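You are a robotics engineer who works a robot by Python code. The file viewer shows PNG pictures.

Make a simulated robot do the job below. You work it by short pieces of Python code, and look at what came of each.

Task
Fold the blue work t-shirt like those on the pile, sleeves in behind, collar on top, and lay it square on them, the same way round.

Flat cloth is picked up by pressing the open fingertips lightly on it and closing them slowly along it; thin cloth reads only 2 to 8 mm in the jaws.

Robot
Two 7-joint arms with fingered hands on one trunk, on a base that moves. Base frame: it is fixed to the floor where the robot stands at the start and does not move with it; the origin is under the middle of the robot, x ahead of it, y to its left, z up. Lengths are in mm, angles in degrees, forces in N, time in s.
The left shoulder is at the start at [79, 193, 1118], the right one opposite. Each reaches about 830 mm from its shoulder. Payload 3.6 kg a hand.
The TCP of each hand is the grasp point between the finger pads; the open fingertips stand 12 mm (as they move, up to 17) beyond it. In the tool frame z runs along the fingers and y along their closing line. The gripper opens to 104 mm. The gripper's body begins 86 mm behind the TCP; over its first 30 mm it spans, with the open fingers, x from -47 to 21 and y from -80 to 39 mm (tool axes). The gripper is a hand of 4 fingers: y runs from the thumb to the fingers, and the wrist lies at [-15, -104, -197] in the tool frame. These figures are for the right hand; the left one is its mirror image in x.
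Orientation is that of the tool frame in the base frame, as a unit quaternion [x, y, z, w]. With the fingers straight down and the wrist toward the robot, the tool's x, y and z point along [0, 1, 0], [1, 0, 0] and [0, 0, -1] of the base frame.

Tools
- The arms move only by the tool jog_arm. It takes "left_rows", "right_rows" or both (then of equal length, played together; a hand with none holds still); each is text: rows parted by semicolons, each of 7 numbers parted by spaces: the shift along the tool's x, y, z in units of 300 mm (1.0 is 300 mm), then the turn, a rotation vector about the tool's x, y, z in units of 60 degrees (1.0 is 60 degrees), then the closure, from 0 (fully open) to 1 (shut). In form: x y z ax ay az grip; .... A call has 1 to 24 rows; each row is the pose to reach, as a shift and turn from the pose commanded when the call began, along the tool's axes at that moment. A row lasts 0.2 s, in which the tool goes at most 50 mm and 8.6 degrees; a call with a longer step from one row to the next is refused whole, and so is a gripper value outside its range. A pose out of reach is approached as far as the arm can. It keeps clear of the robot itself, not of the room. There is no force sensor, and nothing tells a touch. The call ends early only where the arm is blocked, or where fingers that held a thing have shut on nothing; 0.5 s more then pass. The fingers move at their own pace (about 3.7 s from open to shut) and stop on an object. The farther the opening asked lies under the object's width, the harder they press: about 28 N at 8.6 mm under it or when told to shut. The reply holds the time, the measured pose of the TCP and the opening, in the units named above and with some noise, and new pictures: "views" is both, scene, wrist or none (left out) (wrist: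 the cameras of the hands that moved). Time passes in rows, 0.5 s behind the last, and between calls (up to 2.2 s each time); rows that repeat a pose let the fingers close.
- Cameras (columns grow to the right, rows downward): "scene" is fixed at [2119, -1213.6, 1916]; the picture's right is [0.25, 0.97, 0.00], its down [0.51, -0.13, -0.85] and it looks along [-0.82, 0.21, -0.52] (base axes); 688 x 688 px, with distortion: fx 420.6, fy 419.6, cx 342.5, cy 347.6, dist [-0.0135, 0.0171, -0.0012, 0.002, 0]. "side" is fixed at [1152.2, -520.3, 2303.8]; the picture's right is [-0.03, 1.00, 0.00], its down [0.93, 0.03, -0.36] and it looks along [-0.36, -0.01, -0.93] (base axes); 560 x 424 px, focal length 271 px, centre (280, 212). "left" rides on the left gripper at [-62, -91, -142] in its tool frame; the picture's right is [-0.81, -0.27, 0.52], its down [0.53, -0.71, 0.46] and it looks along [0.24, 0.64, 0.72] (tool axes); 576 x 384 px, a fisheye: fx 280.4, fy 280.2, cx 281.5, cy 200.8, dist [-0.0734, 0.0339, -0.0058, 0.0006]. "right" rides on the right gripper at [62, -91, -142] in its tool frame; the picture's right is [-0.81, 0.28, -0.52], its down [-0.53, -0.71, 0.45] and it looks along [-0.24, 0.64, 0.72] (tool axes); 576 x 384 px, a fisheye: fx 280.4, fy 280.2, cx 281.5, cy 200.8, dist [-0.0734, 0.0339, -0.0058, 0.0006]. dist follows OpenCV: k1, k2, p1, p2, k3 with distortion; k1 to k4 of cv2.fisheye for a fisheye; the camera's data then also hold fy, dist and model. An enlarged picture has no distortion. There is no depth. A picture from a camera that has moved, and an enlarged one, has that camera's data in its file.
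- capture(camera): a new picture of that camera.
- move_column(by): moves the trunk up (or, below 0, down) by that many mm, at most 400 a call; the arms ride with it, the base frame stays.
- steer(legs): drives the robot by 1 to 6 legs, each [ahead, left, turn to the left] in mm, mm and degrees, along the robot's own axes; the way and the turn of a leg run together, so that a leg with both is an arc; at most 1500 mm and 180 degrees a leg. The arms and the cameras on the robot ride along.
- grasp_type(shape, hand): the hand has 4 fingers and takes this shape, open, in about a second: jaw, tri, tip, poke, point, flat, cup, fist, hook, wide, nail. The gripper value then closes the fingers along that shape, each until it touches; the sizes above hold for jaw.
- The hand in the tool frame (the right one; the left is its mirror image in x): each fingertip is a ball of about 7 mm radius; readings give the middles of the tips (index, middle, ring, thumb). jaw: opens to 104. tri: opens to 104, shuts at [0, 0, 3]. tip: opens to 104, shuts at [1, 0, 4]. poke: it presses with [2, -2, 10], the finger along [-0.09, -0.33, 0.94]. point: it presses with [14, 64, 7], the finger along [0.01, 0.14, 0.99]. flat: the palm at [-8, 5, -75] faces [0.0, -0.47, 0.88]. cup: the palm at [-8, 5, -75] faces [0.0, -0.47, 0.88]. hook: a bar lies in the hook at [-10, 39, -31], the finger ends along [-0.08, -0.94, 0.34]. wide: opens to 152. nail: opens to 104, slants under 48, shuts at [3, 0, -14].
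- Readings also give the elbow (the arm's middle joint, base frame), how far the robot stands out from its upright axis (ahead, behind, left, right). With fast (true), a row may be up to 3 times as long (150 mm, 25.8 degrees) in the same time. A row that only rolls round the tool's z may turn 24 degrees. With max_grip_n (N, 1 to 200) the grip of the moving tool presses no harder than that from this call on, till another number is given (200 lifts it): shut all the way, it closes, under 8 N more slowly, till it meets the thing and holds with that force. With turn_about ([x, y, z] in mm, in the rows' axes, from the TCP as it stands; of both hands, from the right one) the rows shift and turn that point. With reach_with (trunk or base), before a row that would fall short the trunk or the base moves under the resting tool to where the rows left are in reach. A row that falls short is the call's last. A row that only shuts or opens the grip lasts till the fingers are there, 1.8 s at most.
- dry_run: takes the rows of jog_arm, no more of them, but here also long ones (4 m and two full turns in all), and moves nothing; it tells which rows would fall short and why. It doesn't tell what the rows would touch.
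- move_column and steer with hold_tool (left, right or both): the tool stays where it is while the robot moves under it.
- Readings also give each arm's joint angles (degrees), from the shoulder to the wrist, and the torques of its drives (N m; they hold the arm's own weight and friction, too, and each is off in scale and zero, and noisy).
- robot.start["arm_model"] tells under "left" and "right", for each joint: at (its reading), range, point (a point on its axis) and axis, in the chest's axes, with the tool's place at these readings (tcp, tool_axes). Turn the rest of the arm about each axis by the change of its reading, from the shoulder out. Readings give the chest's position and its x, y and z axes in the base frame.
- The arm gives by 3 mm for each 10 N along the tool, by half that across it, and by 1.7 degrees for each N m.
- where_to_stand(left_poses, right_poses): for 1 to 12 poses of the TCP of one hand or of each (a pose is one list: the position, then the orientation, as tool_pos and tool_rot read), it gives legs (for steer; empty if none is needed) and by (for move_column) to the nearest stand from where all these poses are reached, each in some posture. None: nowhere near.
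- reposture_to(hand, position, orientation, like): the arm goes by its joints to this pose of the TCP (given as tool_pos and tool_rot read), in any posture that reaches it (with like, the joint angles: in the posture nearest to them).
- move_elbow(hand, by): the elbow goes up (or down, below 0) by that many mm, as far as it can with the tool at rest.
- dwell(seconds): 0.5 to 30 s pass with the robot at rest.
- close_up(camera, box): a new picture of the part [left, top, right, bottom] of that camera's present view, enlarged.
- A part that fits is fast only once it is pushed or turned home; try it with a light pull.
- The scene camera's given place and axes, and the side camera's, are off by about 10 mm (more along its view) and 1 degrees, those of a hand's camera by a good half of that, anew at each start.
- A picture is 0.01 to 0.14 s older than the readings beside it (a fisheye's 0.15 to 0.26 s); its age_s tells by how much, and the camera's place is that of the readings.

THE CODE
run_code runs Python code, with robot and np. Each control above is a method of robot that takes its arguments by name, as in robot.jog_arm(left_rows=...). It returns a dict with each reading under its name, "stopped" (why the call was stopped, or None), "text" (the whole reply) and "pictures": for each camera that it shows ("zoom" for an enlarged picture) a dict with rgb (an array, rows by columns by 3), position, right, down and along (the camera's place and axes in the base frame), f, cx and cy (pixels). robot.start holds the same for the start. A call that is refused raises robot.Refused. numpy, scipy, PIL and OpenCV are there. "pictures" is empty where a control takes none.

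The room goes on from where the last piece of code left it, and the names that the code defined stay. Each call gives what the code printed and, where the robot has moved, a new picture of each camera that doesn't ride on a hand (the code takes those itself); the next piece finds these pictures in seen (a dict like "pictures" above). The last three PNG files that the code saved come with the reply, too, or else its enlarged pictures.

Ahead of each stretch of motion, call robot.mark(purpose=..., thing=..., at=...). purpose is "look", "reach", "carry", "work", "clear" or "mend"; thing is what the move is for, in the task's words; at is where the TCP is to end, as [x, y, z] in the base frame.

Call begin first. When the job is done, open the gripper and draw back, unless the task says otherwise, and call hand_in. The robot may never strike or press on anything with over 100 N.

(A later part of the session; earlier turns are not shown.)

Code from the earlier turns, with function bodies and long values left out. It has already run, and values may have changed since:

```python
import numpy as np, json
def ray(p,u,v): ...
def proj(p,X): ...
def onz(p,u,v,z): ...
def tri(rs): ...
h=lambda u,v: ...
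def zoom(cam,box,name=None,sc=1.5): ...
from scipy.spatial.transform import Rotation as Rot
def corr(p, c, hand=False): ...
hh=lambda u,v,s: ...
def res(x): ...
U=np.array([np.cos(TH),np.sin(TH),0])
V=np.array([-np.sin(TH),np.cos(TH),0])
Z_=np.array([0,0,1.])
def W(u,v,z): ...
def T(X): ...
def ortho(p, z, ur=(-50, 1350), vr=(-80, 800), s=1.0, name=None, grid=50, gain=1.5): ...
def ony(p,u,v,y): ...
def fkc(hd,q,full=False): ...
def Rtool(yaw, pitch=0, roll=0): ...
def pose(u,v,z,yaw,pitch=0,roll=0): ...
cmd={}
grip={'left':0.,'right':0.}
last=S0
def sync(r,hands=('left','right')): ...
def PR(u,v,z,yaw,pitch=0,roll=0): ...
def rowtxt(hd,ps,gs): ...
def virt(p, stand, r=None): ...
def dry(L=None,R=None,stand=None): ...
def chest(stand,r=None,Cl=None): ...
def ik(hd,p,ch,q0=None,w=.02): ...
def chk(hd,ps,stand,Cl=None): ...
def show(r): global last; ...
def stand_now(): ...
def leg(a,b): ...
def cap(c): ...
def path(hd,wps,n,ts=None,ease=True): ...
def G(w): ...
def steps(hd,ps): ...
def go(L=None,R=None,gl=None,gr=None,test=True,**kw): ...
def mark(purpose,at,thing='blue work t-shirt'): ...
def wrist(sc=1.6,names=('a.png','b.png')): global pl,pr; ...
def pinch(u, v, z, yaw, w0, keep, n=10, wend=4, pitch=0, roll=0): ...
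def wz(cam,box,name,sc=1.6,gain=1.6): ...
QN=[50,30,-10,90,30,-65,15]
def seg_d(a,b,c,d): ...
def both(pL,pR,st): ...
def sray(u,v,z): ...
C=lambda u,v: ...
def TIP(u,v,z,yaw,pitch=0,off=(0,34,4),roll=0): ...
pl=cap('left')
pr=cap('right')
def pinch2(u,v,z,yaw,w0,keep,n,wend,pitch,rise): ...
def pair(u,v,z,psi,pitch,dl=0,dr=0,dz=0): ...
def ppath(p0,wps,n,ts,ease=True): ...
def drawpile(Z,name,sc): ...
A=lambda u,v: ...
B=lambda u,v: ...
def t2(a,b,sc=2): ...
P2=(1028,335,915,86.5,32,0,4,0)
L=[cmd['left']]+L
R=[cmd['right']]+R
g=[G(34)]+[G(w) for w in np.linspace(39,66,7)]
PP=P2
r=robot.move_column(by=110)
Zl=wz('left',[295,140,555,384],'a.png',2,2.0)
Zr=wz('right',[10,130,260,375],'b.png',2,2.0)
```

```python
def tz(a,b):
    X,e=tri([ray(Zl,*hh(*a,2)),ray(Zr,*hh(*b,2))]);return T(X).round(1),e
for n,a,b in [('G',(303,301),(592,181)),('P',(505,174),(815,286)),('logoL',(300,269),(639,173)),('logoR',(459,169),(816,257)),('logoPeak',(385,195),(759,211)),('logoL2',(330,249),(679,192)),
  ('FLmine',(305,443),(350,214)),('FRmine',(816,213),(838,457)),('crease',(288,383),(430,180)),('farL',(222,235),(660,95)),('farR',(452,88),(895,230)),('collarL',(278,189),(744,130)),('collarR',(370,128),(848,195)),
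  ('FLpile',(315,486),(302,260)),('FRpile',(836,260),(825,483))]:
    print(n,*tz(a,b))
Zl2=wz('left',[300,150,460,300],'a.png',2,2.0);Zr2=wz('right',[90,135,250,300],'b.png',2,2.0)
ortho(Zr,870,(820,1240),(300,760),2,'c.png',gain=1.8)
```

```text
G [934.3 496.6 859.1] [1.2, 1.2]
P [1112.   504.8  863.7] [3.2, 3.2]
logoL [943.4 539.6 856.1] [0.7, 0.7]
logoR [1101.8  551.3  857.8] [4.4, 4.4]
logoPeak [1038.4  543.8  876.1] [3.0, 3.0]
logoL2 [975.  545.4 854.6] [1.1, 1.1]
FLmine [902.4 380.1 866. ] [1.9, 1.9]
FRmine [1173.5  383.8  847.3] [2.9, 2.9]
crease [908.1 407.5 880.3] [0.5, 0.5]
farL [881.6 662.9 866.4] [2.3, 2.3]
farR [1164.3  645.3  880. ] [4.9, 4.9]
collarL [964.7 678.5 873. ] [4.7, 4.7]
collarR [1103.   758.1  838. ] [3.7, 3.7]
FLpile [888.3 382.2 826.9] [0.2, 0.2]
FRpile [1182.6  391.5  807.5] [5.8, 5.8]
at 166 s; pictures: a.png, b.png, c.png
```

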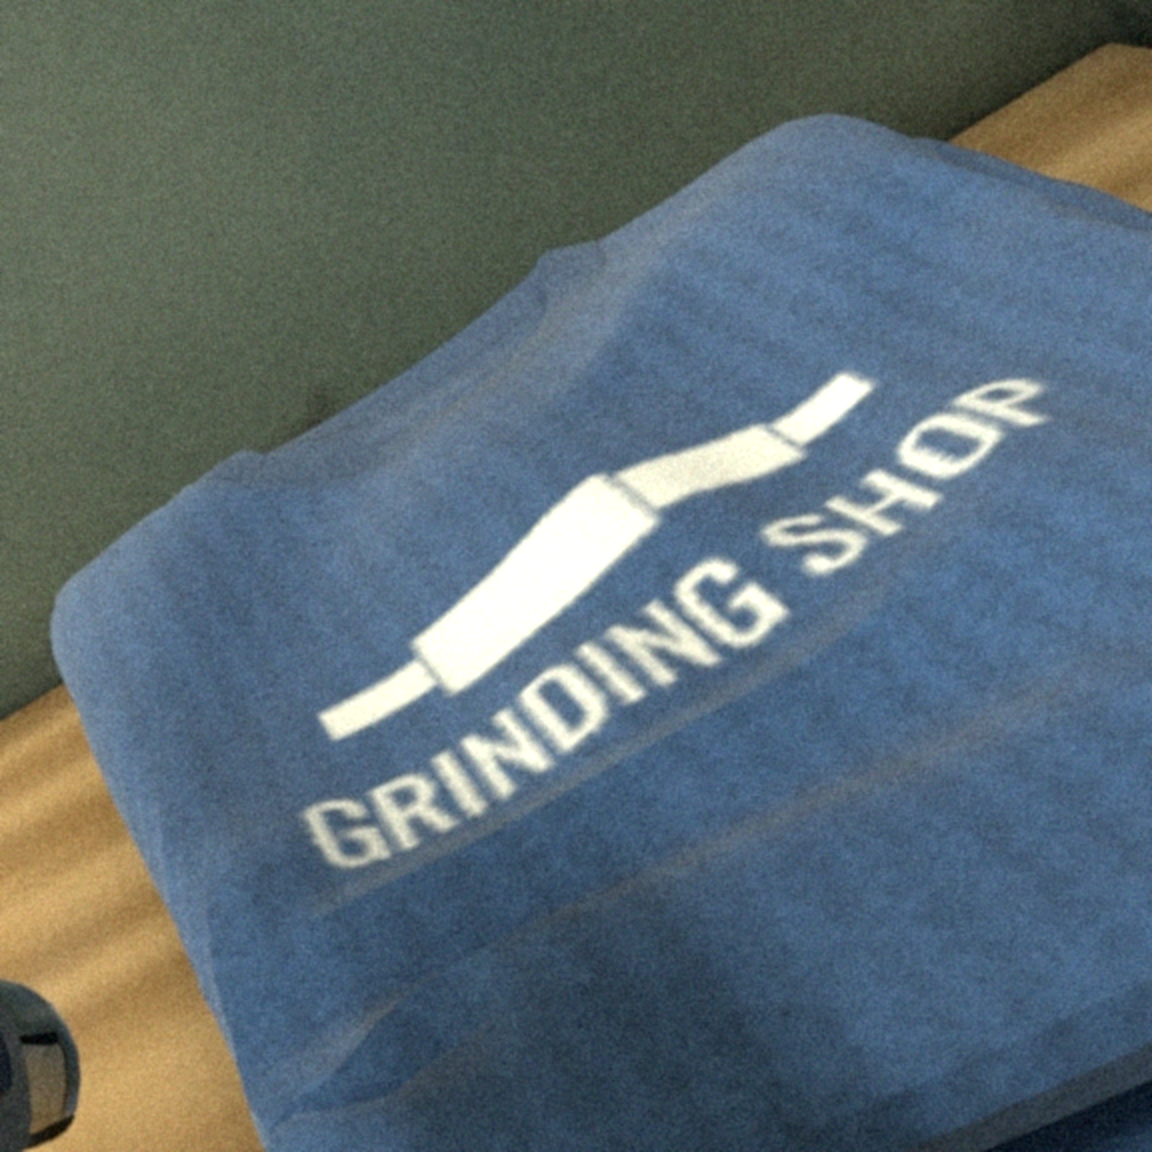

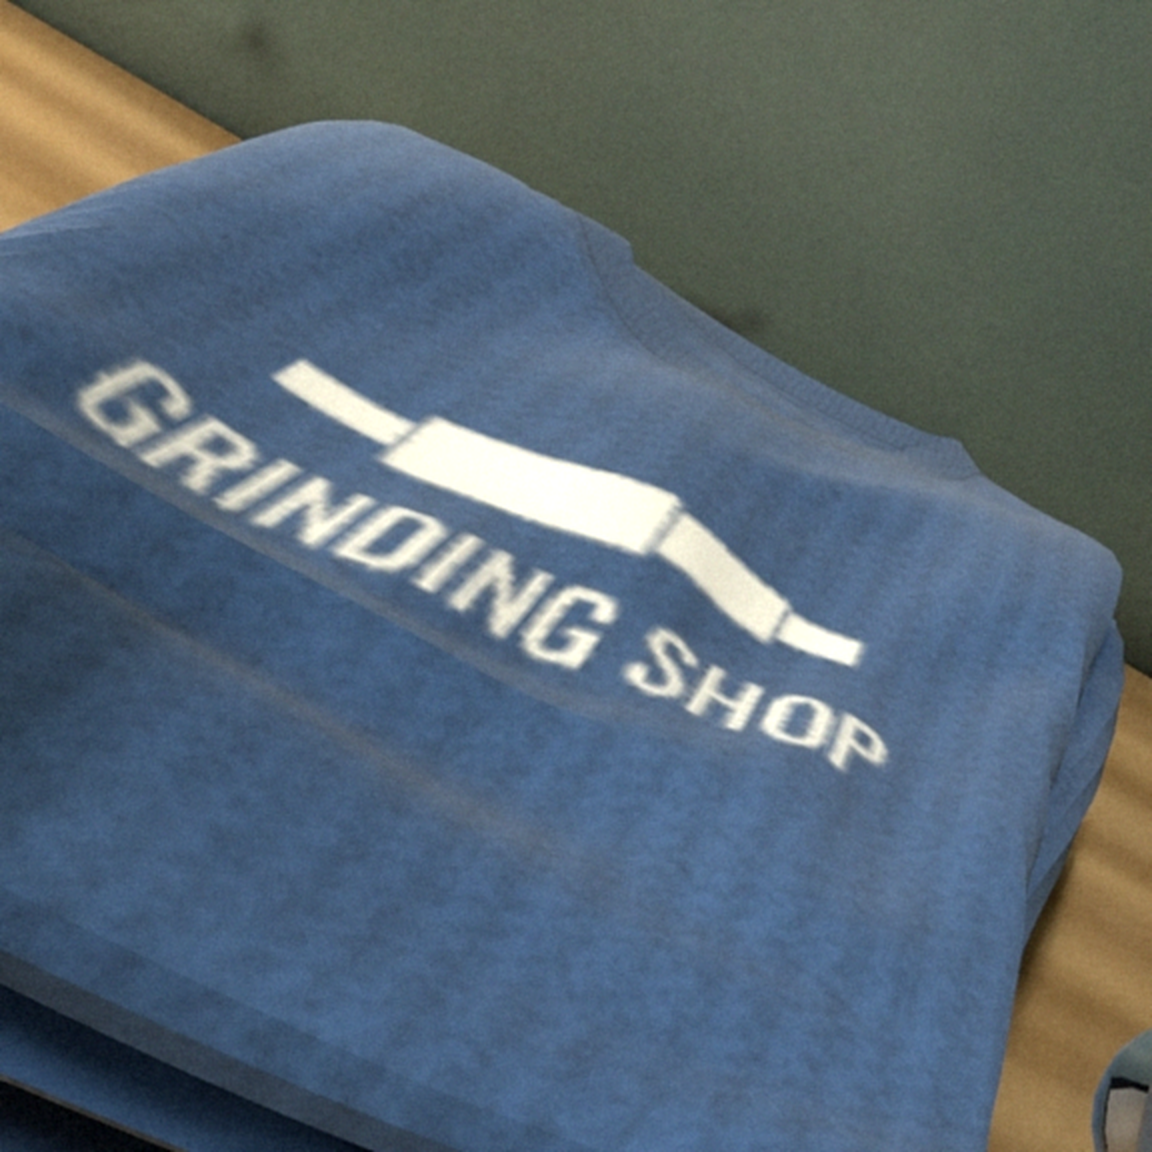

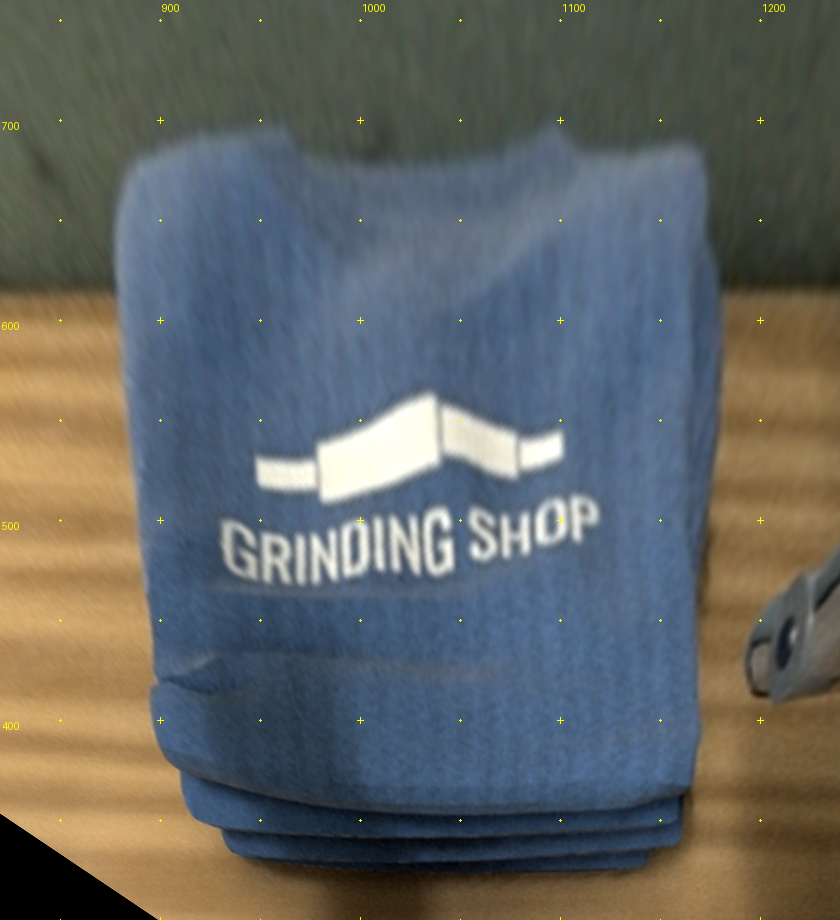

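```python
def low(p,d):
    q=dict(p);q['position']=np.array(p['position'])+W(*d)-W(0,0,0);return q
pl0=low(pl,(0.4,-0.1,-107.9));pr0=low(pr,(0.7,0.4,-108.5))
def tv(p0,p1,a,b):
    X,e=tri([ray(p0,*hh(*a,2)),ray(p1,*hh(*b,2))]);return T(X).round(1),e
for n,a,b in [('peak',(733,297),(800,427)),('G',(622,423),(714,552)),('logoL',(629,393),(712,515)),('logoR',(806,265),(871,396)),('farR',(808,205),(858,312)),('farL',(551,385),(620,478)),('collarL',(620,327),(686,421)),('FRmine',(1035,250),(1073,435)),('FLmine',(585,558),(700,688)),('pileFL',(597,598),(710,720)),('pileFL3',(643,653),(730,741))]:
    print('L',n,*tv(pl0,pl,a,b))
for n,a,b in [('peak',(402,291),(334,418)),('G',(247,241),(189,385)),('P',(482,382),(397,508)),('logoL',(282,244),(225,375)),('logoR',(470,353),(394,475)),('farR',(555,350),(486,440)),('farL',(275,189),(247,293)),('FRmine',(548,562),(432,689)),('pileFR2',(518,605),(415,722)),('pileFR3',(462,638),(376,725))]:
    print('R',n,*tv(pr0,pr,a,b))
Zr3=wz('right',[190,200,260,320],'a.png',2,2.2);Zl3=wz('left',[300,220,400,380],'b.png',2,2.2)
Zs=wz('side',[520,300,560,340],'c.png',2,1.8)
```

```text
L peak [1034.   523.5  887.8] [1.9, 1.9]
L G [937.7 464.6 881.5] [0.2, 0.2]
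L logoL [946.4 504.7 879.8] [0.5, 0.5]
L logoR [1087.9  510.6  881.9] [0.5, 0.5]
L farR [1153.5  623.2  887.5] [2.4, 2.4]
L farL [884.6 635.8 879.3] [0.8, 0.8]
L collarL [961.2 653.8 882.8] [0.6, 0.6]
L FRmine [1145.6  356.1  879.1] [0.3, 0.3]
L FLmine [904.5 371.9 876.1] [0.9, 0.9]
L pileFL [902.7 355.6 866.5] [1.3, 1.3]
L pileFL3 [893.1 374.4 809.4] [0.7, 0.7]
R peak [1039.   534.1  886.9] [1.0, 1.0]
R G [943.9 474.8 877.6] [0.5, 0.5]
R P [1111.5  489.4  880.2] [0.5, 0.5]
R logoL [951.1 517.  873.8] [0.1, 0.1]
R logoR [1099.   523.4  880.3] [0.6, 0.6]
R farR [1164.2  654.1  884.2] [1.5, 1.5]
R farL [875.9 652.3 870.8] [10.5, 10.5]
R FRmine [1163.2  364.9  873. ] [0.4, 0.4]
R pileFR2 [1162.6  352.7  854.2] [2.0, 2.0]
R pileFR3 [1157.5  369.1  807.4] [1.0, 1.0]
at 166 s; pictures: a.png, b.png, c.png
```

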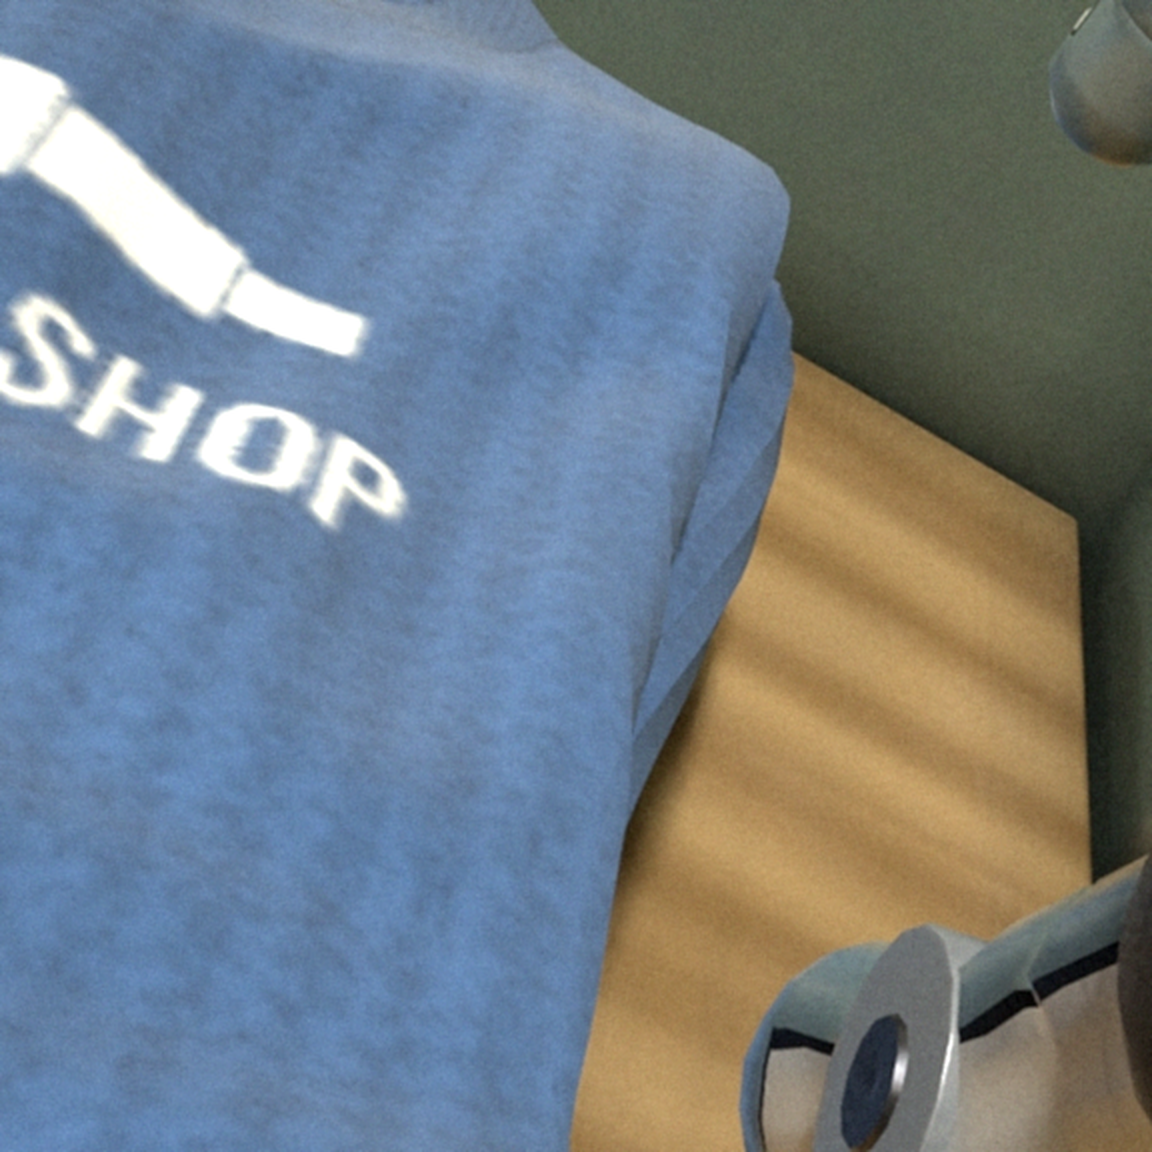

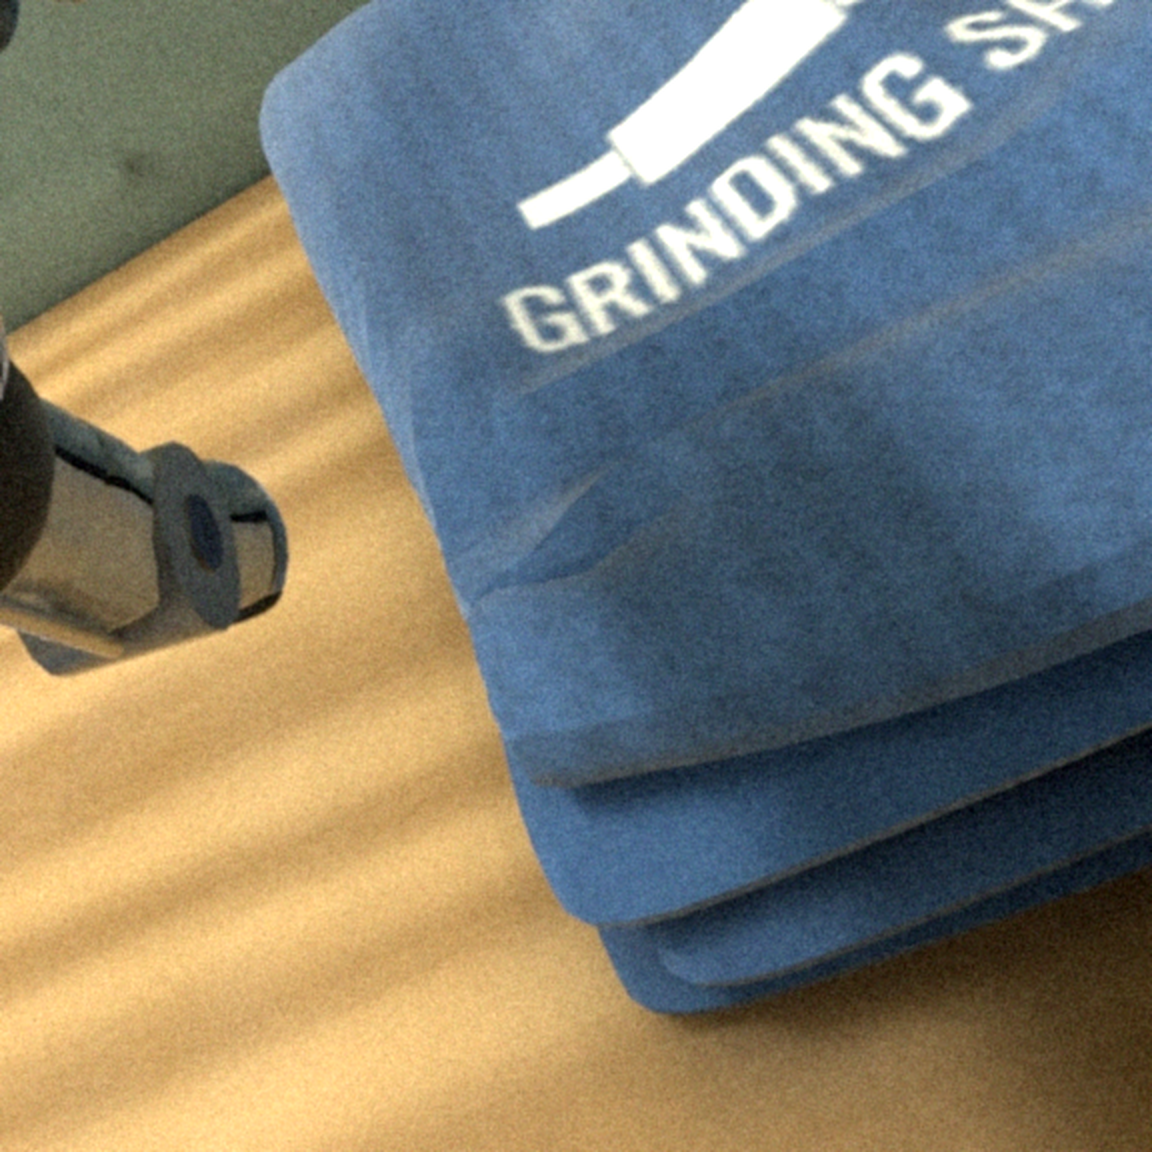

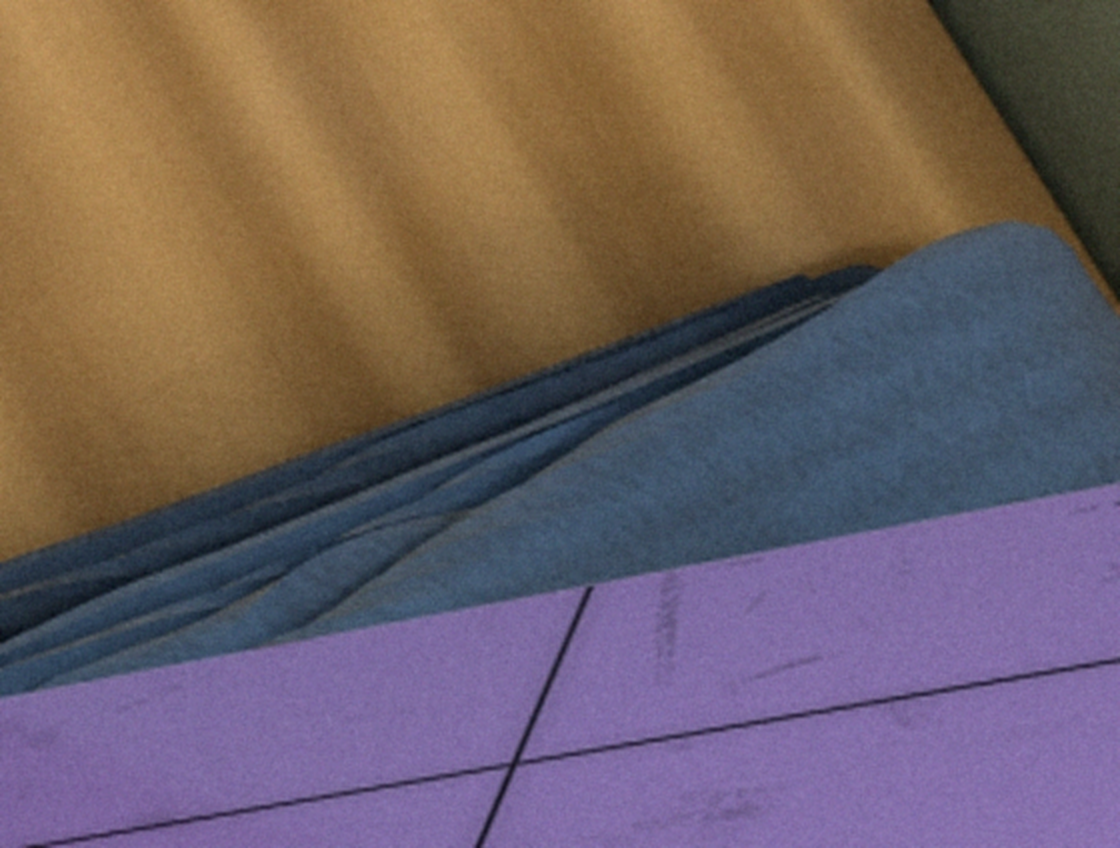

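```python
Zr4=wz('right',[212,222,262,302],'a.png',2,2.6);Zl4=wz('left',[420,140,500,200],'b.png',2,2.4)
for z in (850,860,870):
    print(z,[T(onz(Zr3,*hh(*p,2),z)).round().tolist() for p in [(778,283),(793,370),(780,470),(745,570),(700,665),(630,815)]])
for z in (870,880):
    print('top',z,[T(onz(Zr3,*hh(*p,2),z)).round().tolist() for p in [(788,205),(775,280),(725,390),(675,560),(632,730),(600,980)]])
print('table corner',T(onz(Zr3,*hh(1076,520,2),799)),T(onz(Zl2,*hh(1112,43,2),799)),T(pr['position']),T(pl['position']))
for z in (850,860,870):
    print('L',z,[T(onz(Zl2,*hh(*p,2),z)).round().tolist() for p in [(920,138),(950,143),(1040,172),(1140,208)]])
```

```text
850 [[1183.0, 676.0, 850.0], [1191.0, 643.0, 850.0], [1192.0, 604.0, 850.0], [1188.0, 565.0, 850.0], [1183.0, 532.0, 850.0], [1176.0, 488.0, 850.0]]
860 [[1179.0, 656.0, 860.0], [1186.0, 625.0, 860.0], [1187.0, 586.0, 860.0], [1184.0, 550.0, 860.0], [1179.0, 518.0, 860.0], [1172.0, 476.0, 860.0]]
870 [[1175.0, 636.0, 870.0], [1182.0, 606.0, 870.0], [1183.0, 569.0, 870.0], [1179.0, 534.0, 870.0], [1174.0, 504.0, 870.0], [1168.0, 464.0, 870.0]]
top 870 [[1173.0, 673.0, 870.0], [1174.0, 637.0, 870.0], [1168.0, 585.0, 870.0], [1166.0, 526.0, 870.0], [1165.0, 481.0, 870.0], [1169.0, 432.0, 870.0]]
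top 880 [[1169.0, 651.0, 880.0], [1170.0, 617.0, 880.0], [1164.0, 567.0, 880.0], [1162.0, 511.0, 880.0], [1162.0, 468.0, 880.0], [1165.0, 421.0, 880.0]]
table corner [1307.   747.7  799. ] [1289.9  732.6  799. ] [1078.9  180.1 1097.3] [ 974.9  183.4 1098.4]
L 850 [[1185.0, 652.0, 850.0], [1186.0, 639.0, 850.0], [1184.0, 599.0, 850.0], [1182.0, 560.0, 850.0]]
L 860 [[1176.0, 633.0, 860.0], [1177.0, 621.0, 860.0], [1176.0, 582.0, 860.0], [1173.0, 545.0, 860.0]]
L 870 [[1168.0, 614.0, 870.0], [1169.0, 602.0, 870.0], [1167.0, 565.0, 870.0], [1165.0, 530.0, 870.0]]
at 166 s; pictures: a.png, b.png
```

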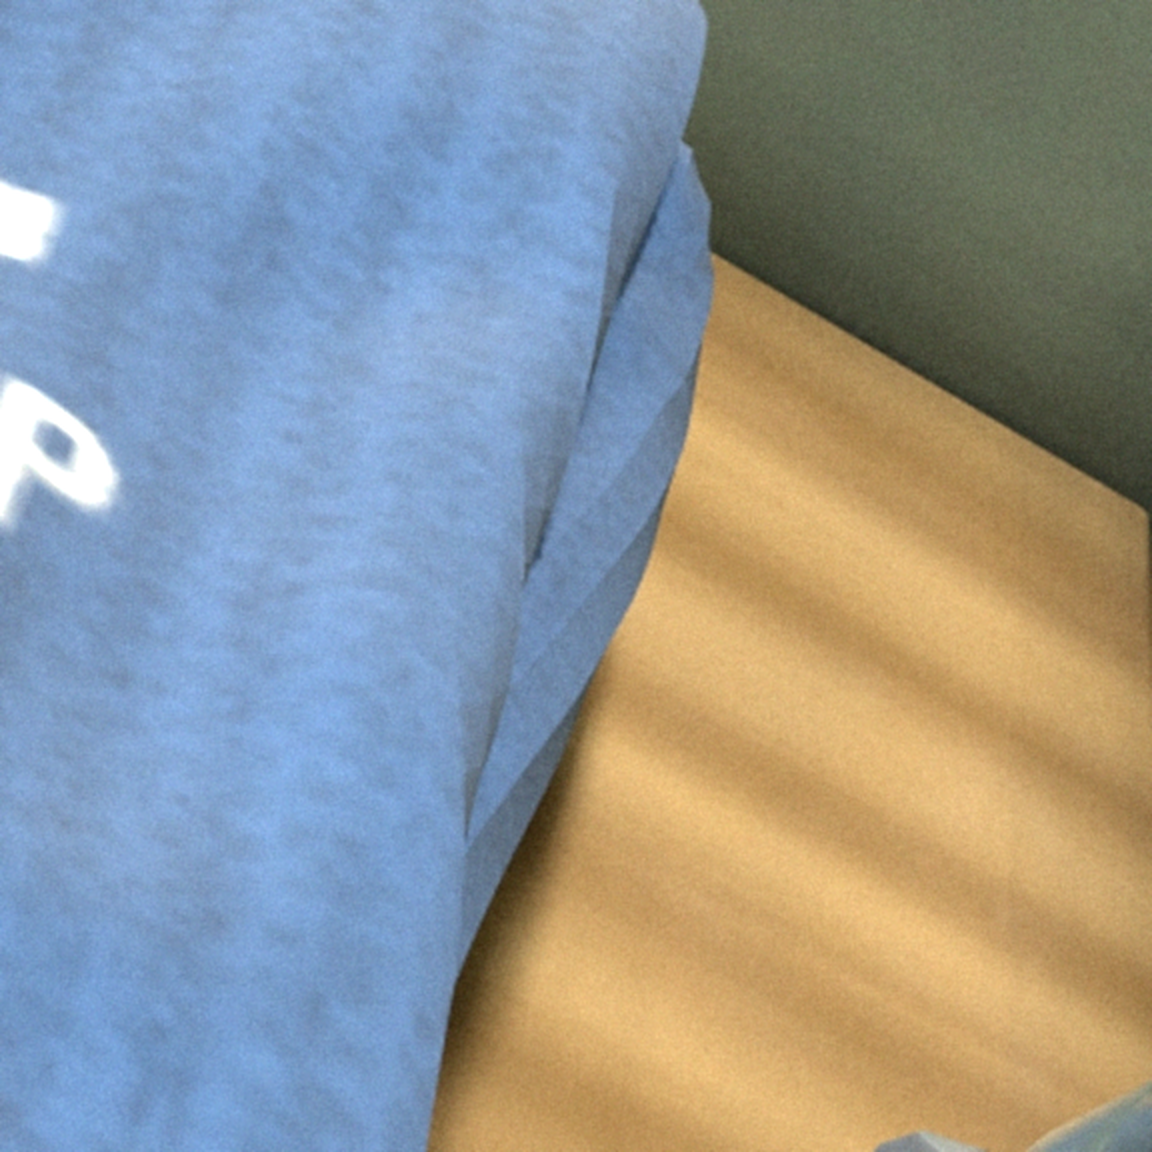

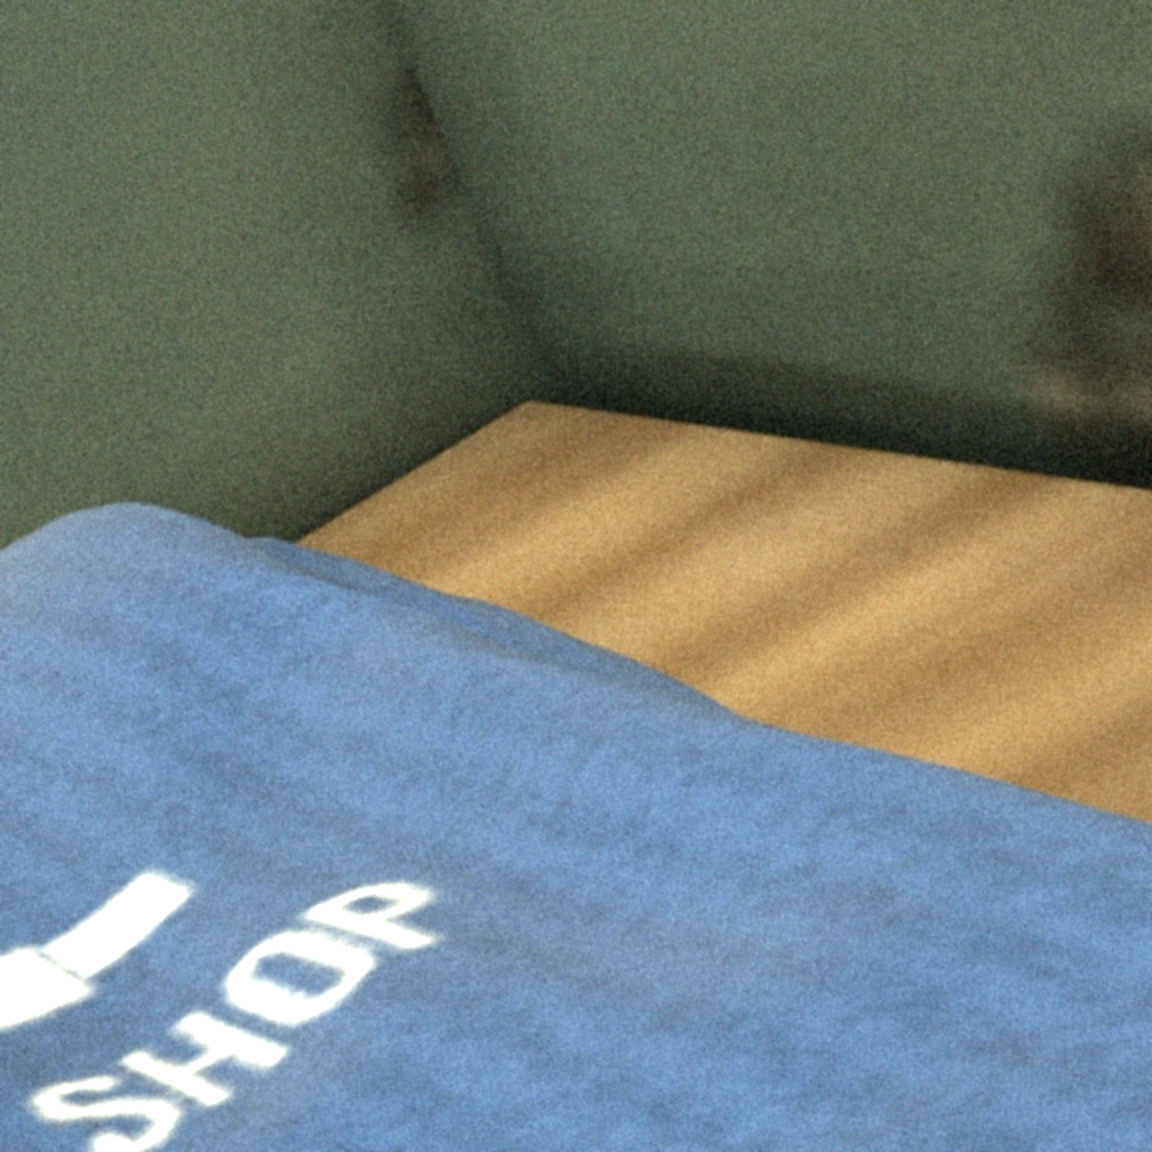

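```python
print(QN)
for hd in('left','right'):print(hd,[j['range'] for j in robot.start['arm_model'][hd]['joints']] if 'joints' in robot.start['arm_model'][hd] else robot.start['arm_model'][hd])
def PAD(hd,u,v,z,tilt,toe=0,tip=(-11,106,-19)):
    # flat hand on edge; (u,v,z) = middle fingertip; toe>0 turns the fingers toward the pile
    s=1 if hd=='right' else -1
    a=np.radians(toe);t=np.radians(tilt)
    h=np.cos(a)*V-s*np.sin(a)*U;n=-s*np.cos(a)*U-np.sin(a)*V
    f=np.cos(t)*h-np.sin(t)*Z_
    y=.882*f-.471*n;zz=.471*f+.882*n;y/=np.linalg.norm(y);zz/=np.linalg.norm(zz)
    R=np.c_[np.cross(y,zz),y,zz]
    return (W(u,v,z)-R@(np.array(tip)*[s,1,1]),R)
for tilt in (10,20,30):
    pL=PAD('left',877,685,868,tilt);pR=PAD('right',1180,650,858,tilt)
    print(tilt,T(pL[0]),T(pR[0]),both(pL,pR,stand_now()))
    q=lambda p:list(p[0])+list(Rot.from_matrix(p[1]).as_quat())
    print(robot.where_to_stand(left_poses=[q(pL)],right_poses=[q(pR)])['text'][:300])
```

```text
[50, 30, -10, 90, 30, -65, 15]
left {'at': [21.39, 68.11, 55.11, 126.94, 81.56, -103.59, 18.66], 'range': [[-66.0, 170.0], [-23.0, 147.0], [-147.0, 147.0], [2.0, 144.0], [-164.0, 164.0], [-115.0, 115.0], [-172.0, 172.0]], 'point': [[20.0, 124.6, 0.0], [20.0, 192.6, 0.0], [32.7, 279.5, -32.5], [69.9, 491.0, -81.6], [88.7, 489.2, 13.2], [112.6, 427.8, 197.7], [163.7, 427.9, 177.3]], 'axis': [[0.0, -1.0, 0.0], [0.9311, 0.0, 0.3648], [-0.136, -0.9279, 0.3471], [0.9574, -0.2132, -0.1949], [-0.122, 0.3132, -0.9418], [-0.1185, -0.9467, -0.2995], [-0.9292, -0.0006, 0.3696]], 'slides': [False, False, False, False, False, False, False], 'tcp': [304.4, 413.0, 83.4], 'tool_axes': [[0.0002, 1.0, 0.0023], [0.8544, -0.0014, 0.5196], [0.5197, 0.0019, -0.8544]]}
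right {'at': [151.59, 17.48, -81.16, 130.24, -90.76, 99.5, -67.8], 'range': [[-66.0, 170.0], [-23.0, 147.0], [-147.0, 147.0], [2.0, 144.0], [-164.0, 164.0], [-115.0, 115.0], [-172.0, 172.0]], 'point': [[20.0, -124.6, 0.0], [20.0, -192.6, 0.0], [62.5, -220.7, 78.5], [161.8, -258.8, 271.5], [145.4, -163.6, 270.0], [88.8, 15.3, 213.8], [140.1, 15.3, 193.8]], 'axis': [[0.0, -1.0, 0.0], [0.8796, 0.0, -0.4758], [0.4538, -0.3003, 0.839], [-0.8911, -0.1467, 0.4295], [-0.2886, 0.9134, -0.2869], [-0.3383, -0.3776, -0.8619], [0.931, -0.0012, -0.3649]], 'slides': [False, False, False, False, False, False, False], 'tcp': [281.2, 30.1, 100.5], 'tool_axes': [[0.0012, 1.0, -0.0002], [0.8518, -0.0009, 0.5239], [0.5239, -0.0008, -0.8518]]}
10 [943.7 603.6 893.5] [1113.3  568.6  883.5] l e36 [56, -9, -31, 11, 29, 18, 85] el[718, 183, 1121] | r e62 [56, 10, 6, 11, 105, -38, -27] el[1096, 119, 1125] gap 173
legs: []
by: -300.0
20 [943.7 609.3 907.3] [1113.3  574.3  897.3] l e22 [59, -8, -34, 11, 33, 8, 89] el[719, 193, 1135] | r e51 [60, 11, 2, 11, 94, -37, -10] el[1099, 129, 1140] gap 173
legs: []
by: -300.0
30 [943.7 617.3 919.8] [1113.3  582.3  909.8] l e15 [62, -11, 3, 11, 43, -6, 48] el[720, 205, 1153] | r e46 [63, 11, 3, 11, 76, -38, 9] el[1100, 139, 1157] gap 173
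legs: [[75.0, -75.0, 0.0]]
by: -100.0
at 166 s; pictures: scene, side
```

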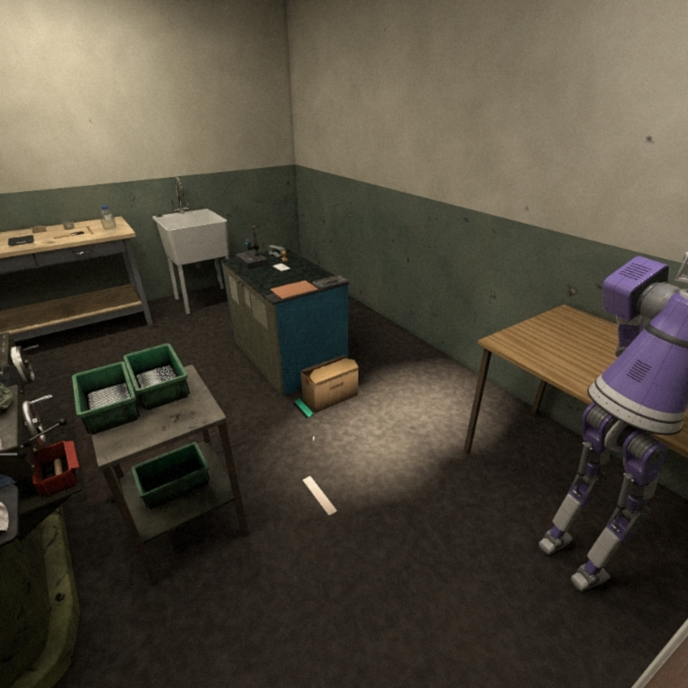

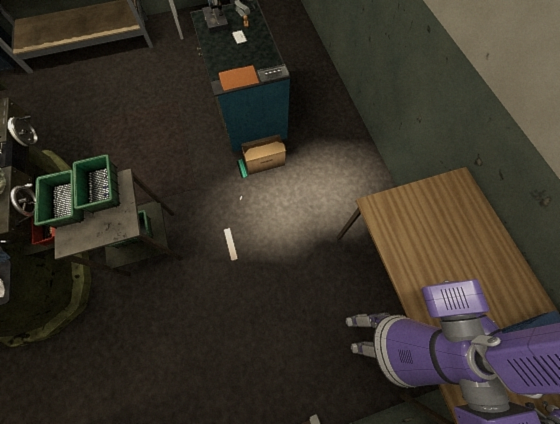

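```python
CLb=(np.array([51.6,0,1196.6]),Rot.from_euler('y',26.5,degrees=True).as_matrix())
def chk2(hd,p,Cl=CLb,q0=None):
    ch=chest(stand_now(),Cl=Cl);q,e,el=ik(hd,p,ch,q0 if q0 is not None else last[hd+'_joint angles'])
    _,_,pts,_=fkc(hd,q,True);wr=T(ch[0]+ch[1]@pts[5])
    return '%s e%.0f %s el%s wr%s'%(hd[0],e,q.round().astype(int).tolist(),el.round().astype(int).tolist(),wr.round().astype(int).tolist())
for tilt in (10,15,20,30):
  for toe in (0,-10):
    print(tilt,toe,chk2('left',PAD('left',877,680,868,tilt,toe)),'|',chk2('right',PAD('right',1180,645,858,tilt,toe)))
print(chk2('right',PAD('right',1210,645,858,15)),chk2('right',PAD('right',1210,600,930,15)))
for hd in('left','right'):
    p=PAD(hd,1200,645,858,15);print(np.degrees(Rot.from_matrix(cmd[hd][1].T@p[1]).as_rotvec()))
```

```text
10 0 l e0 [51, -5, -16, 70, -6, -14, 102] el[688, 156, 917] wr[819, 414, 911] | r e0 [62, 8, 21, 49, 76, -56, 4] el[1093, 134, 955] wr[1238, 379, 901]
10 -10 l e0 [51, -19, -4, 64, -46, -12, 125] el[754, 142, 933] wr[866, 408, 911] | r e0 [56, 4, 17, 60, 72, -42, 14] el[1065, 114, 931] wr[1191, 373, 901]
15 0 l e0 [52, -4, -18, 73, -3, -22, 104] el[683, 163, 920] wr[819, 418, 934] | r e0 [62, 9, 17, 53, 71, -56, 15] el[1098, 132, 955] wr[1238, 383, 924]
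15 -10 l e0 [53, -15, -10, 67, -34, -22, 123] el[738, 152, 931] wr[865, 412, 934] | r e0 [56, 5, 14, 64, 63, -44, 27] el[1072, 114, 933] wr[1192, 377, 924]
20 0 l e0 [54, -4, -18, 75, 1, -30, 103] el[684, 171, 924] wr[819, 425, 956] | r e0 [63, 10, 15, 55, 66, -57, 25] el[1103, 134, 959] wr[1238, 390, 946]
20 -10 l e0 [55, -12, -15, 70, -26, -31, 122] el[726, 166, 934] wr[864, 419, 956] | r e0 [58, 6, 13, 66, 55, -47, 38] el[1076, 119, 938] wr[1193, 384, 946]
30 0 l e0 [58, -6, -14, 76, 6, -45, 101] el[696, 189, 939] wr[819, 444, 999] | r e0 [67, 11, 12, 56, 55, -63, 40] el[1111, 150, 976] wr[1238, 409, 989]
30 -10 l e0 [60, -11, -15, 71, -14, -44, 118] el[725, 188, 948] wr[861, 438, 999] | r e0 [63, 6, 12, 66, 44, -57, 52] el[1082, 139, 955] wr[1197, 403, 989]
r e0 [66, 12, 21, 45, 72, -59, 10] el[1115, 143, 972] wr[1268, 383, 924] r e0 [55, 17, 14, 75, 71, -61, 34] el[1130, 91, 940] wr[1268, 339, 996]
[ 12.3 -70.8 -57.5]
[14.2 71.5 55.2]
at 166 s; pictures: none, as the robot has not moved
```

```python
mark('reach',(1028,335,915))
for hd in('left','right'):
    r=robot.grasp_type(shape='flat',hand=hd);grip[hd]=0.
print(r['left_fingertips'],r['right_fingertips'])
r=robot.move_column(by=-110);sync(r);grip['left']=grip['right']=0.;show(r)
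print(r['left_fingertips'],r['right_fingertips'],grip)
wrist(2)
```

```text
[[-11.6, 96.5, -24.8], [10.7, 105.6, -18.3], [32.1, 94.2, -19.0], [-41.0, 56.8, -46.8]] [[10.8, 91.0, -18.9], [-10.6, 105.0, -17.9], [-32.7, 94.4, -18.5], [46.2, 54.4, -45.3]]
t 169.4 stopped None stand [803.4 -90.8] 79.9 chest [ 810.7  -39.7 1197. ] pitch 26.5 [-420.0, 116.0] [560.0, 260.0, 270.0, 460.0]
  left [920.5 341.9 916.7] off [0. 0. 0.] 0.0deg w 96.0 q [ 44.   5. -64. 122. -46. -95.  56.] elb [641. 116. 893.]
     tips [[936.3, 410.1, 988.6], [914.4, 421.8, 989.0], [893.2, 413.3, 983.5], [962.9, 363.0, 986.4]] tq [6.53, -3.88, 2.19, 5.39, -0.86, 0.66, 0.09]
  right [1137.4  329.6  915.6] off [0. 0. 0.] 0.0deg w 0.0 q [  8.  38.   9. 133.  28. -42.  15.] elb [1188. -141.  949.]
     tips [[1125.3, 397.1, 987.0], [1148.1, 409.4, 988.0], [1169.8, 400.7, 987.8], [1096.7, 351.8, 985.0]] tq [4.1, 5.06, 3.1, 5.15, -0.28, 1.47, -0.1]
[[-11.6, 96.5, -24.8], [11.0, 105.5, -19.7], [31.6, 94.3, -20.2], [-41.0, 56.8, -46.8]] [[11.8, 95.2, -24.5], [-11.0, 106.1, -19.0], [-32.7, 98.5, -23.6], [40.8, 55.9, -46.7]] {'left': 0.0, 'right': 0.0}
at 169 s; pictures: scene, side, a.png, b.png
```

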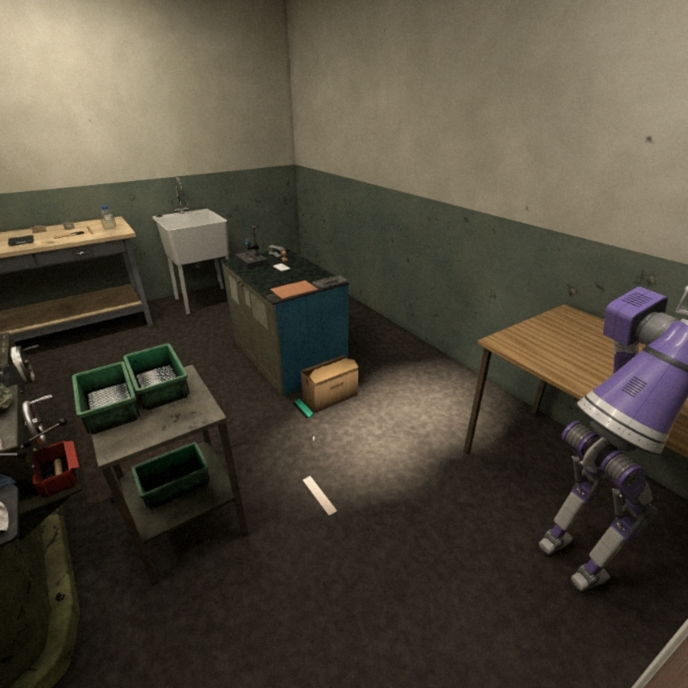

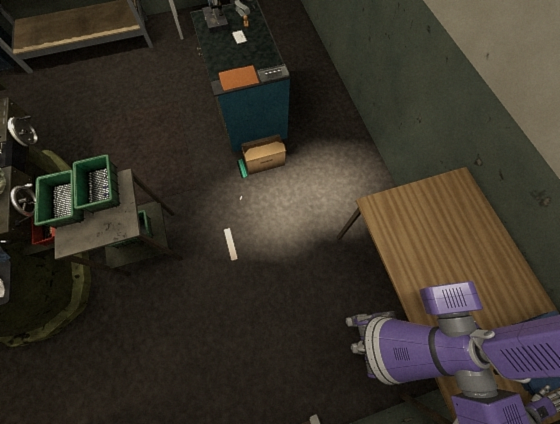

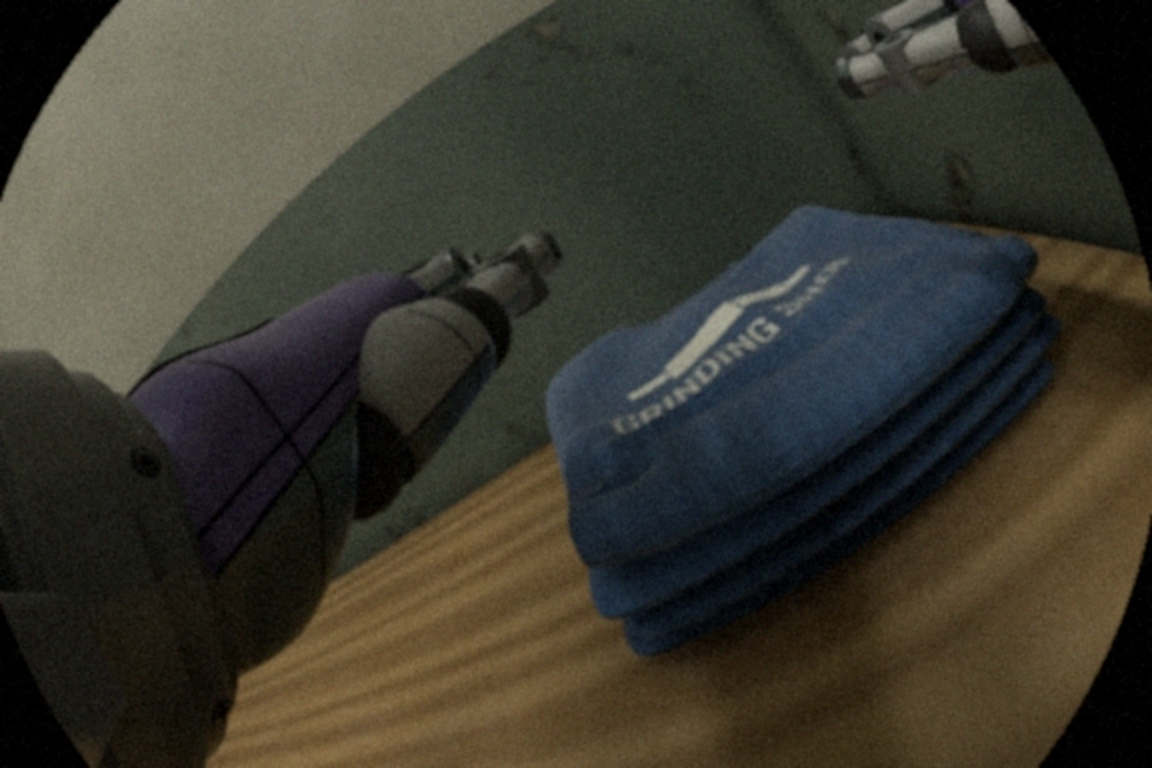

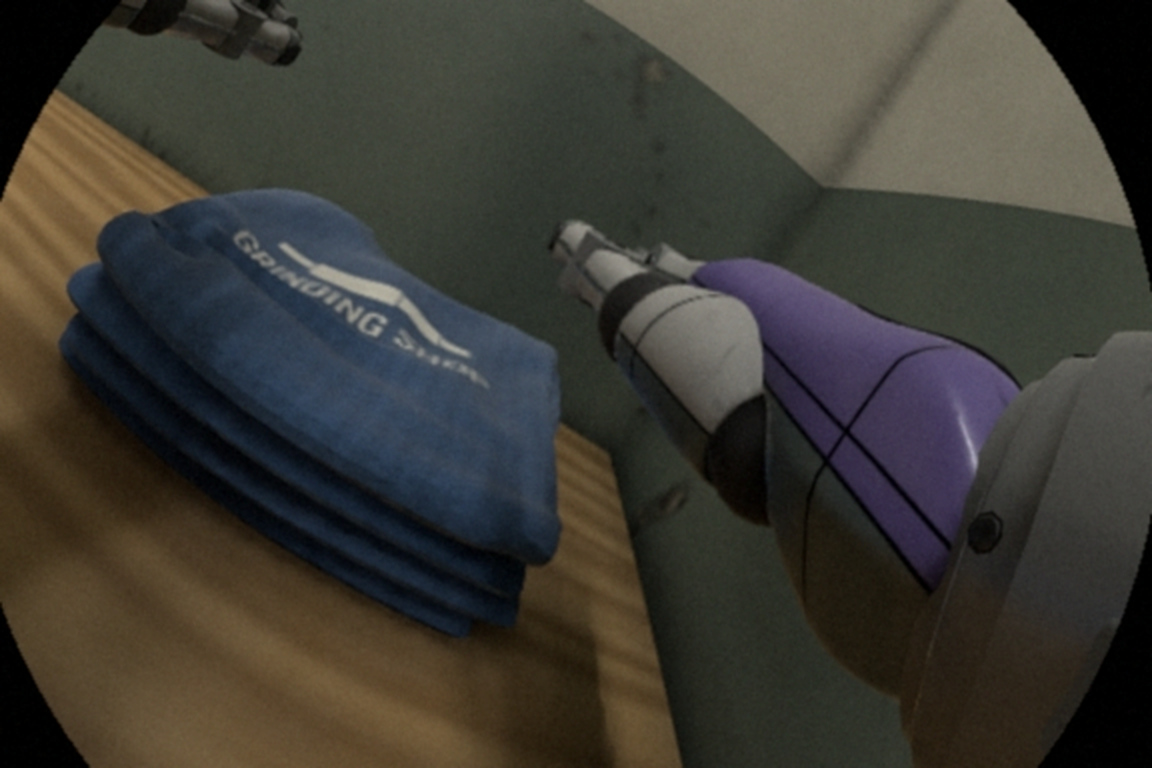

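```python
HP=np.array([[11.8,95.2,-24.5,8],[-11,106,-19,8],[-32.7,98.5,-23.6,8],[41,56,-47,9],[-35,30,-70,12],[-33,-10,-90,14],[-30,-40,-115,18],[20,-5,-72,18],[10,-35,-95,20],[-15,-104,-197,45],[62,-91,-142,25]])
def clear(hd,ps):
    s=1 if hd=='right' else -1;out=[]
    lo=np.array([878,362,799]);hi=np.array([1190,705,886])
    for P,R in ps:
        X=np.array([T(P+R@(h[:3]*[s,1,1])) for h in HP])
        d=np.linalg.norm(np.maximum(np.maximum(lo-X,X-hi),0),axis=1)-HP[:,3]
        out.append((int(d.min()),int(d.argmin()),int((X[:,2]-HP[:,3]).min()-799),int(1310-(X[:,0]+HP[:,3]).max())))
    return out
aR=PAD('right',1212,652,856,18,-9);aL=PAD('left',850,690,868,18,-7)
def mid(p0,p1,k,d):
    return (p0[0]+(p1[0]-p0[0])*k+W(*d)-W(0,0,0),p0[1]@Rot.from_rotvec(k*Rot.from_matrix(p0[1].T@p1[1]).as_rotvec()).as_matrix())
R=path('right',[mid(cmd['right'],aR,.72,(0,-10,38)),aR],16,ts=[.68,1])
L=path('left',[mid(cmd['left'],aL,.72,(0,-10,38)),aL],16,ts=[.68,1])
print(steps('left',L),steps('right',R));print(clear('left',L));print(clear('right',R))
for hd,ps in(('left',L),('right',R)):
    q=last[hd+'_joint angles']
    for p in ps[1::2]:
        print(chk2(hd,p,q0=q));q=ik(hd,p,chest(stand_now()),q)[0]
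print(robot.dry_run(left_rows=rowtxt('left',L,[0]*16),right_rows=rowtxt('right',R,[0]*16))['text'])
```

```text
(np.float64(22.284399233139236), np.float64(7.593375562764972)) (np.float64(20.420255296978343), np.float64(7.562054435053905))
[(90, 7, 163, 314), (90, 7, 170, 318), (92, 7, 176, 323), (94, 2, 180, 329), (91, 2, 176, 337), (85, 2, 169, 346), (79, 2, 160, 356), (71, 2, 149, 367), (62, 2, 138, 377), (53, 2, 127, 387), (44, 2, 115, 397), (33, 2, 99, 405), (25, 2, 82, 412), (18, 5, 66, 418), (9, 5, 53, 422), (5, 5, 43, 422)]
[(94, 2, 161, 106), (93, 7, 166, 100), (91, 2, 171, 93), (87, 2, 173, 85), (82, 2, 168, 77), (76, 2, 160, 69), (68, 2, 151, 61), (60, 2, 140, 54), (51, 2, 129, 49), (42, 2, 118, 44), (33, 2, 106, 41), (23, 2, 90, 38), (14, 4, 72, 37), (3, 5, 55, 36), (-4, 5, 41, 35), (-5, 6, 31, 35)]
l e0 [44, 6, -58, 123, -42, -91, 61] el[639, 119, 894] wr[884, 175, 1038]
l e0 [44, 5, -50, 121, -35, -85, 69] el[638, 122, 895] wr[869, 210, 1045]
l e0 [44, 5, -42, 118, -29, -76, 78] el[640, 125, 896] wr[854, 252, 1044]
l e0 [45, 3, -34, 111, -23, -66, 88] el[647, 129, 898] wr[841, 296, 1035]
l e0 [46, 0, -28, 103, -19, -56, 96] el[660, 137, 903] wr[831, 338, 1022]
l e0 [49, -2, -22, 93, -16, -46, 103] el[674, 147, 909] wr[826, 376, 1000]
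l e0 [51, -5, -18, 81, -14, -35, 109] el[687, 157, 917] wr[824, 407, 970]
l e0 [54, -7, -14, 72, -14, -27, 113] el[698, 167, 926] wr[824, 427, 948]
r e0 [14, 37, 8, 130, 32, -45, 19] el[1190, -115, 942] wr[1165, 158, 1034]
r e0 [22, 36, 6, 123, 39, -48, 24] el[1188, -80, 934] wr[1180, 190, 1038]
r e0 [30, 32, 5, 115, 45, -50, 29] el[1179, -40, 927] wr[1196, 228, 1036]
r e0 [38, 28, 4, 104, 50, -51, 34] el[1165, 1, 924] wr[1210, 267, 1027]
r e0 [45, 23, 4, 93, 55, -50, 37] el[1149, 39, 926] wr[1220, 306, 1013]
r e0 [51, 19, 4, 81, 59, -48, 38] el[1133, 73, 933] wr[1226, 341, 990]
r e0 [57, 15, 6, 67, 65, -45, 34] el[1120, 102, 942] wr[1229, 369, 959]
r e0 [61, 13, 8, 56, 70, -44, 29] el[1112, 125, 955] wr[1229, 388, 935]
every row is in reach
left fingertips at the last pose, as now bent (base frame): [[1048.0, 853.0, 893.0], [1046.0, 856.0, 868.0], [1058.0, 844.0, 851.0], [1062.0, 823.0, 935.0]]
right fingertips at the last pose, as now bent (base frame): [[1401.0, 936.0, 880.0], [1401.0, 940.0, 855.0], [1404.0, 924.0, 837.0], [1409.0, 902.0, 922.0]]
at 169 s; pictures: scene, side
```

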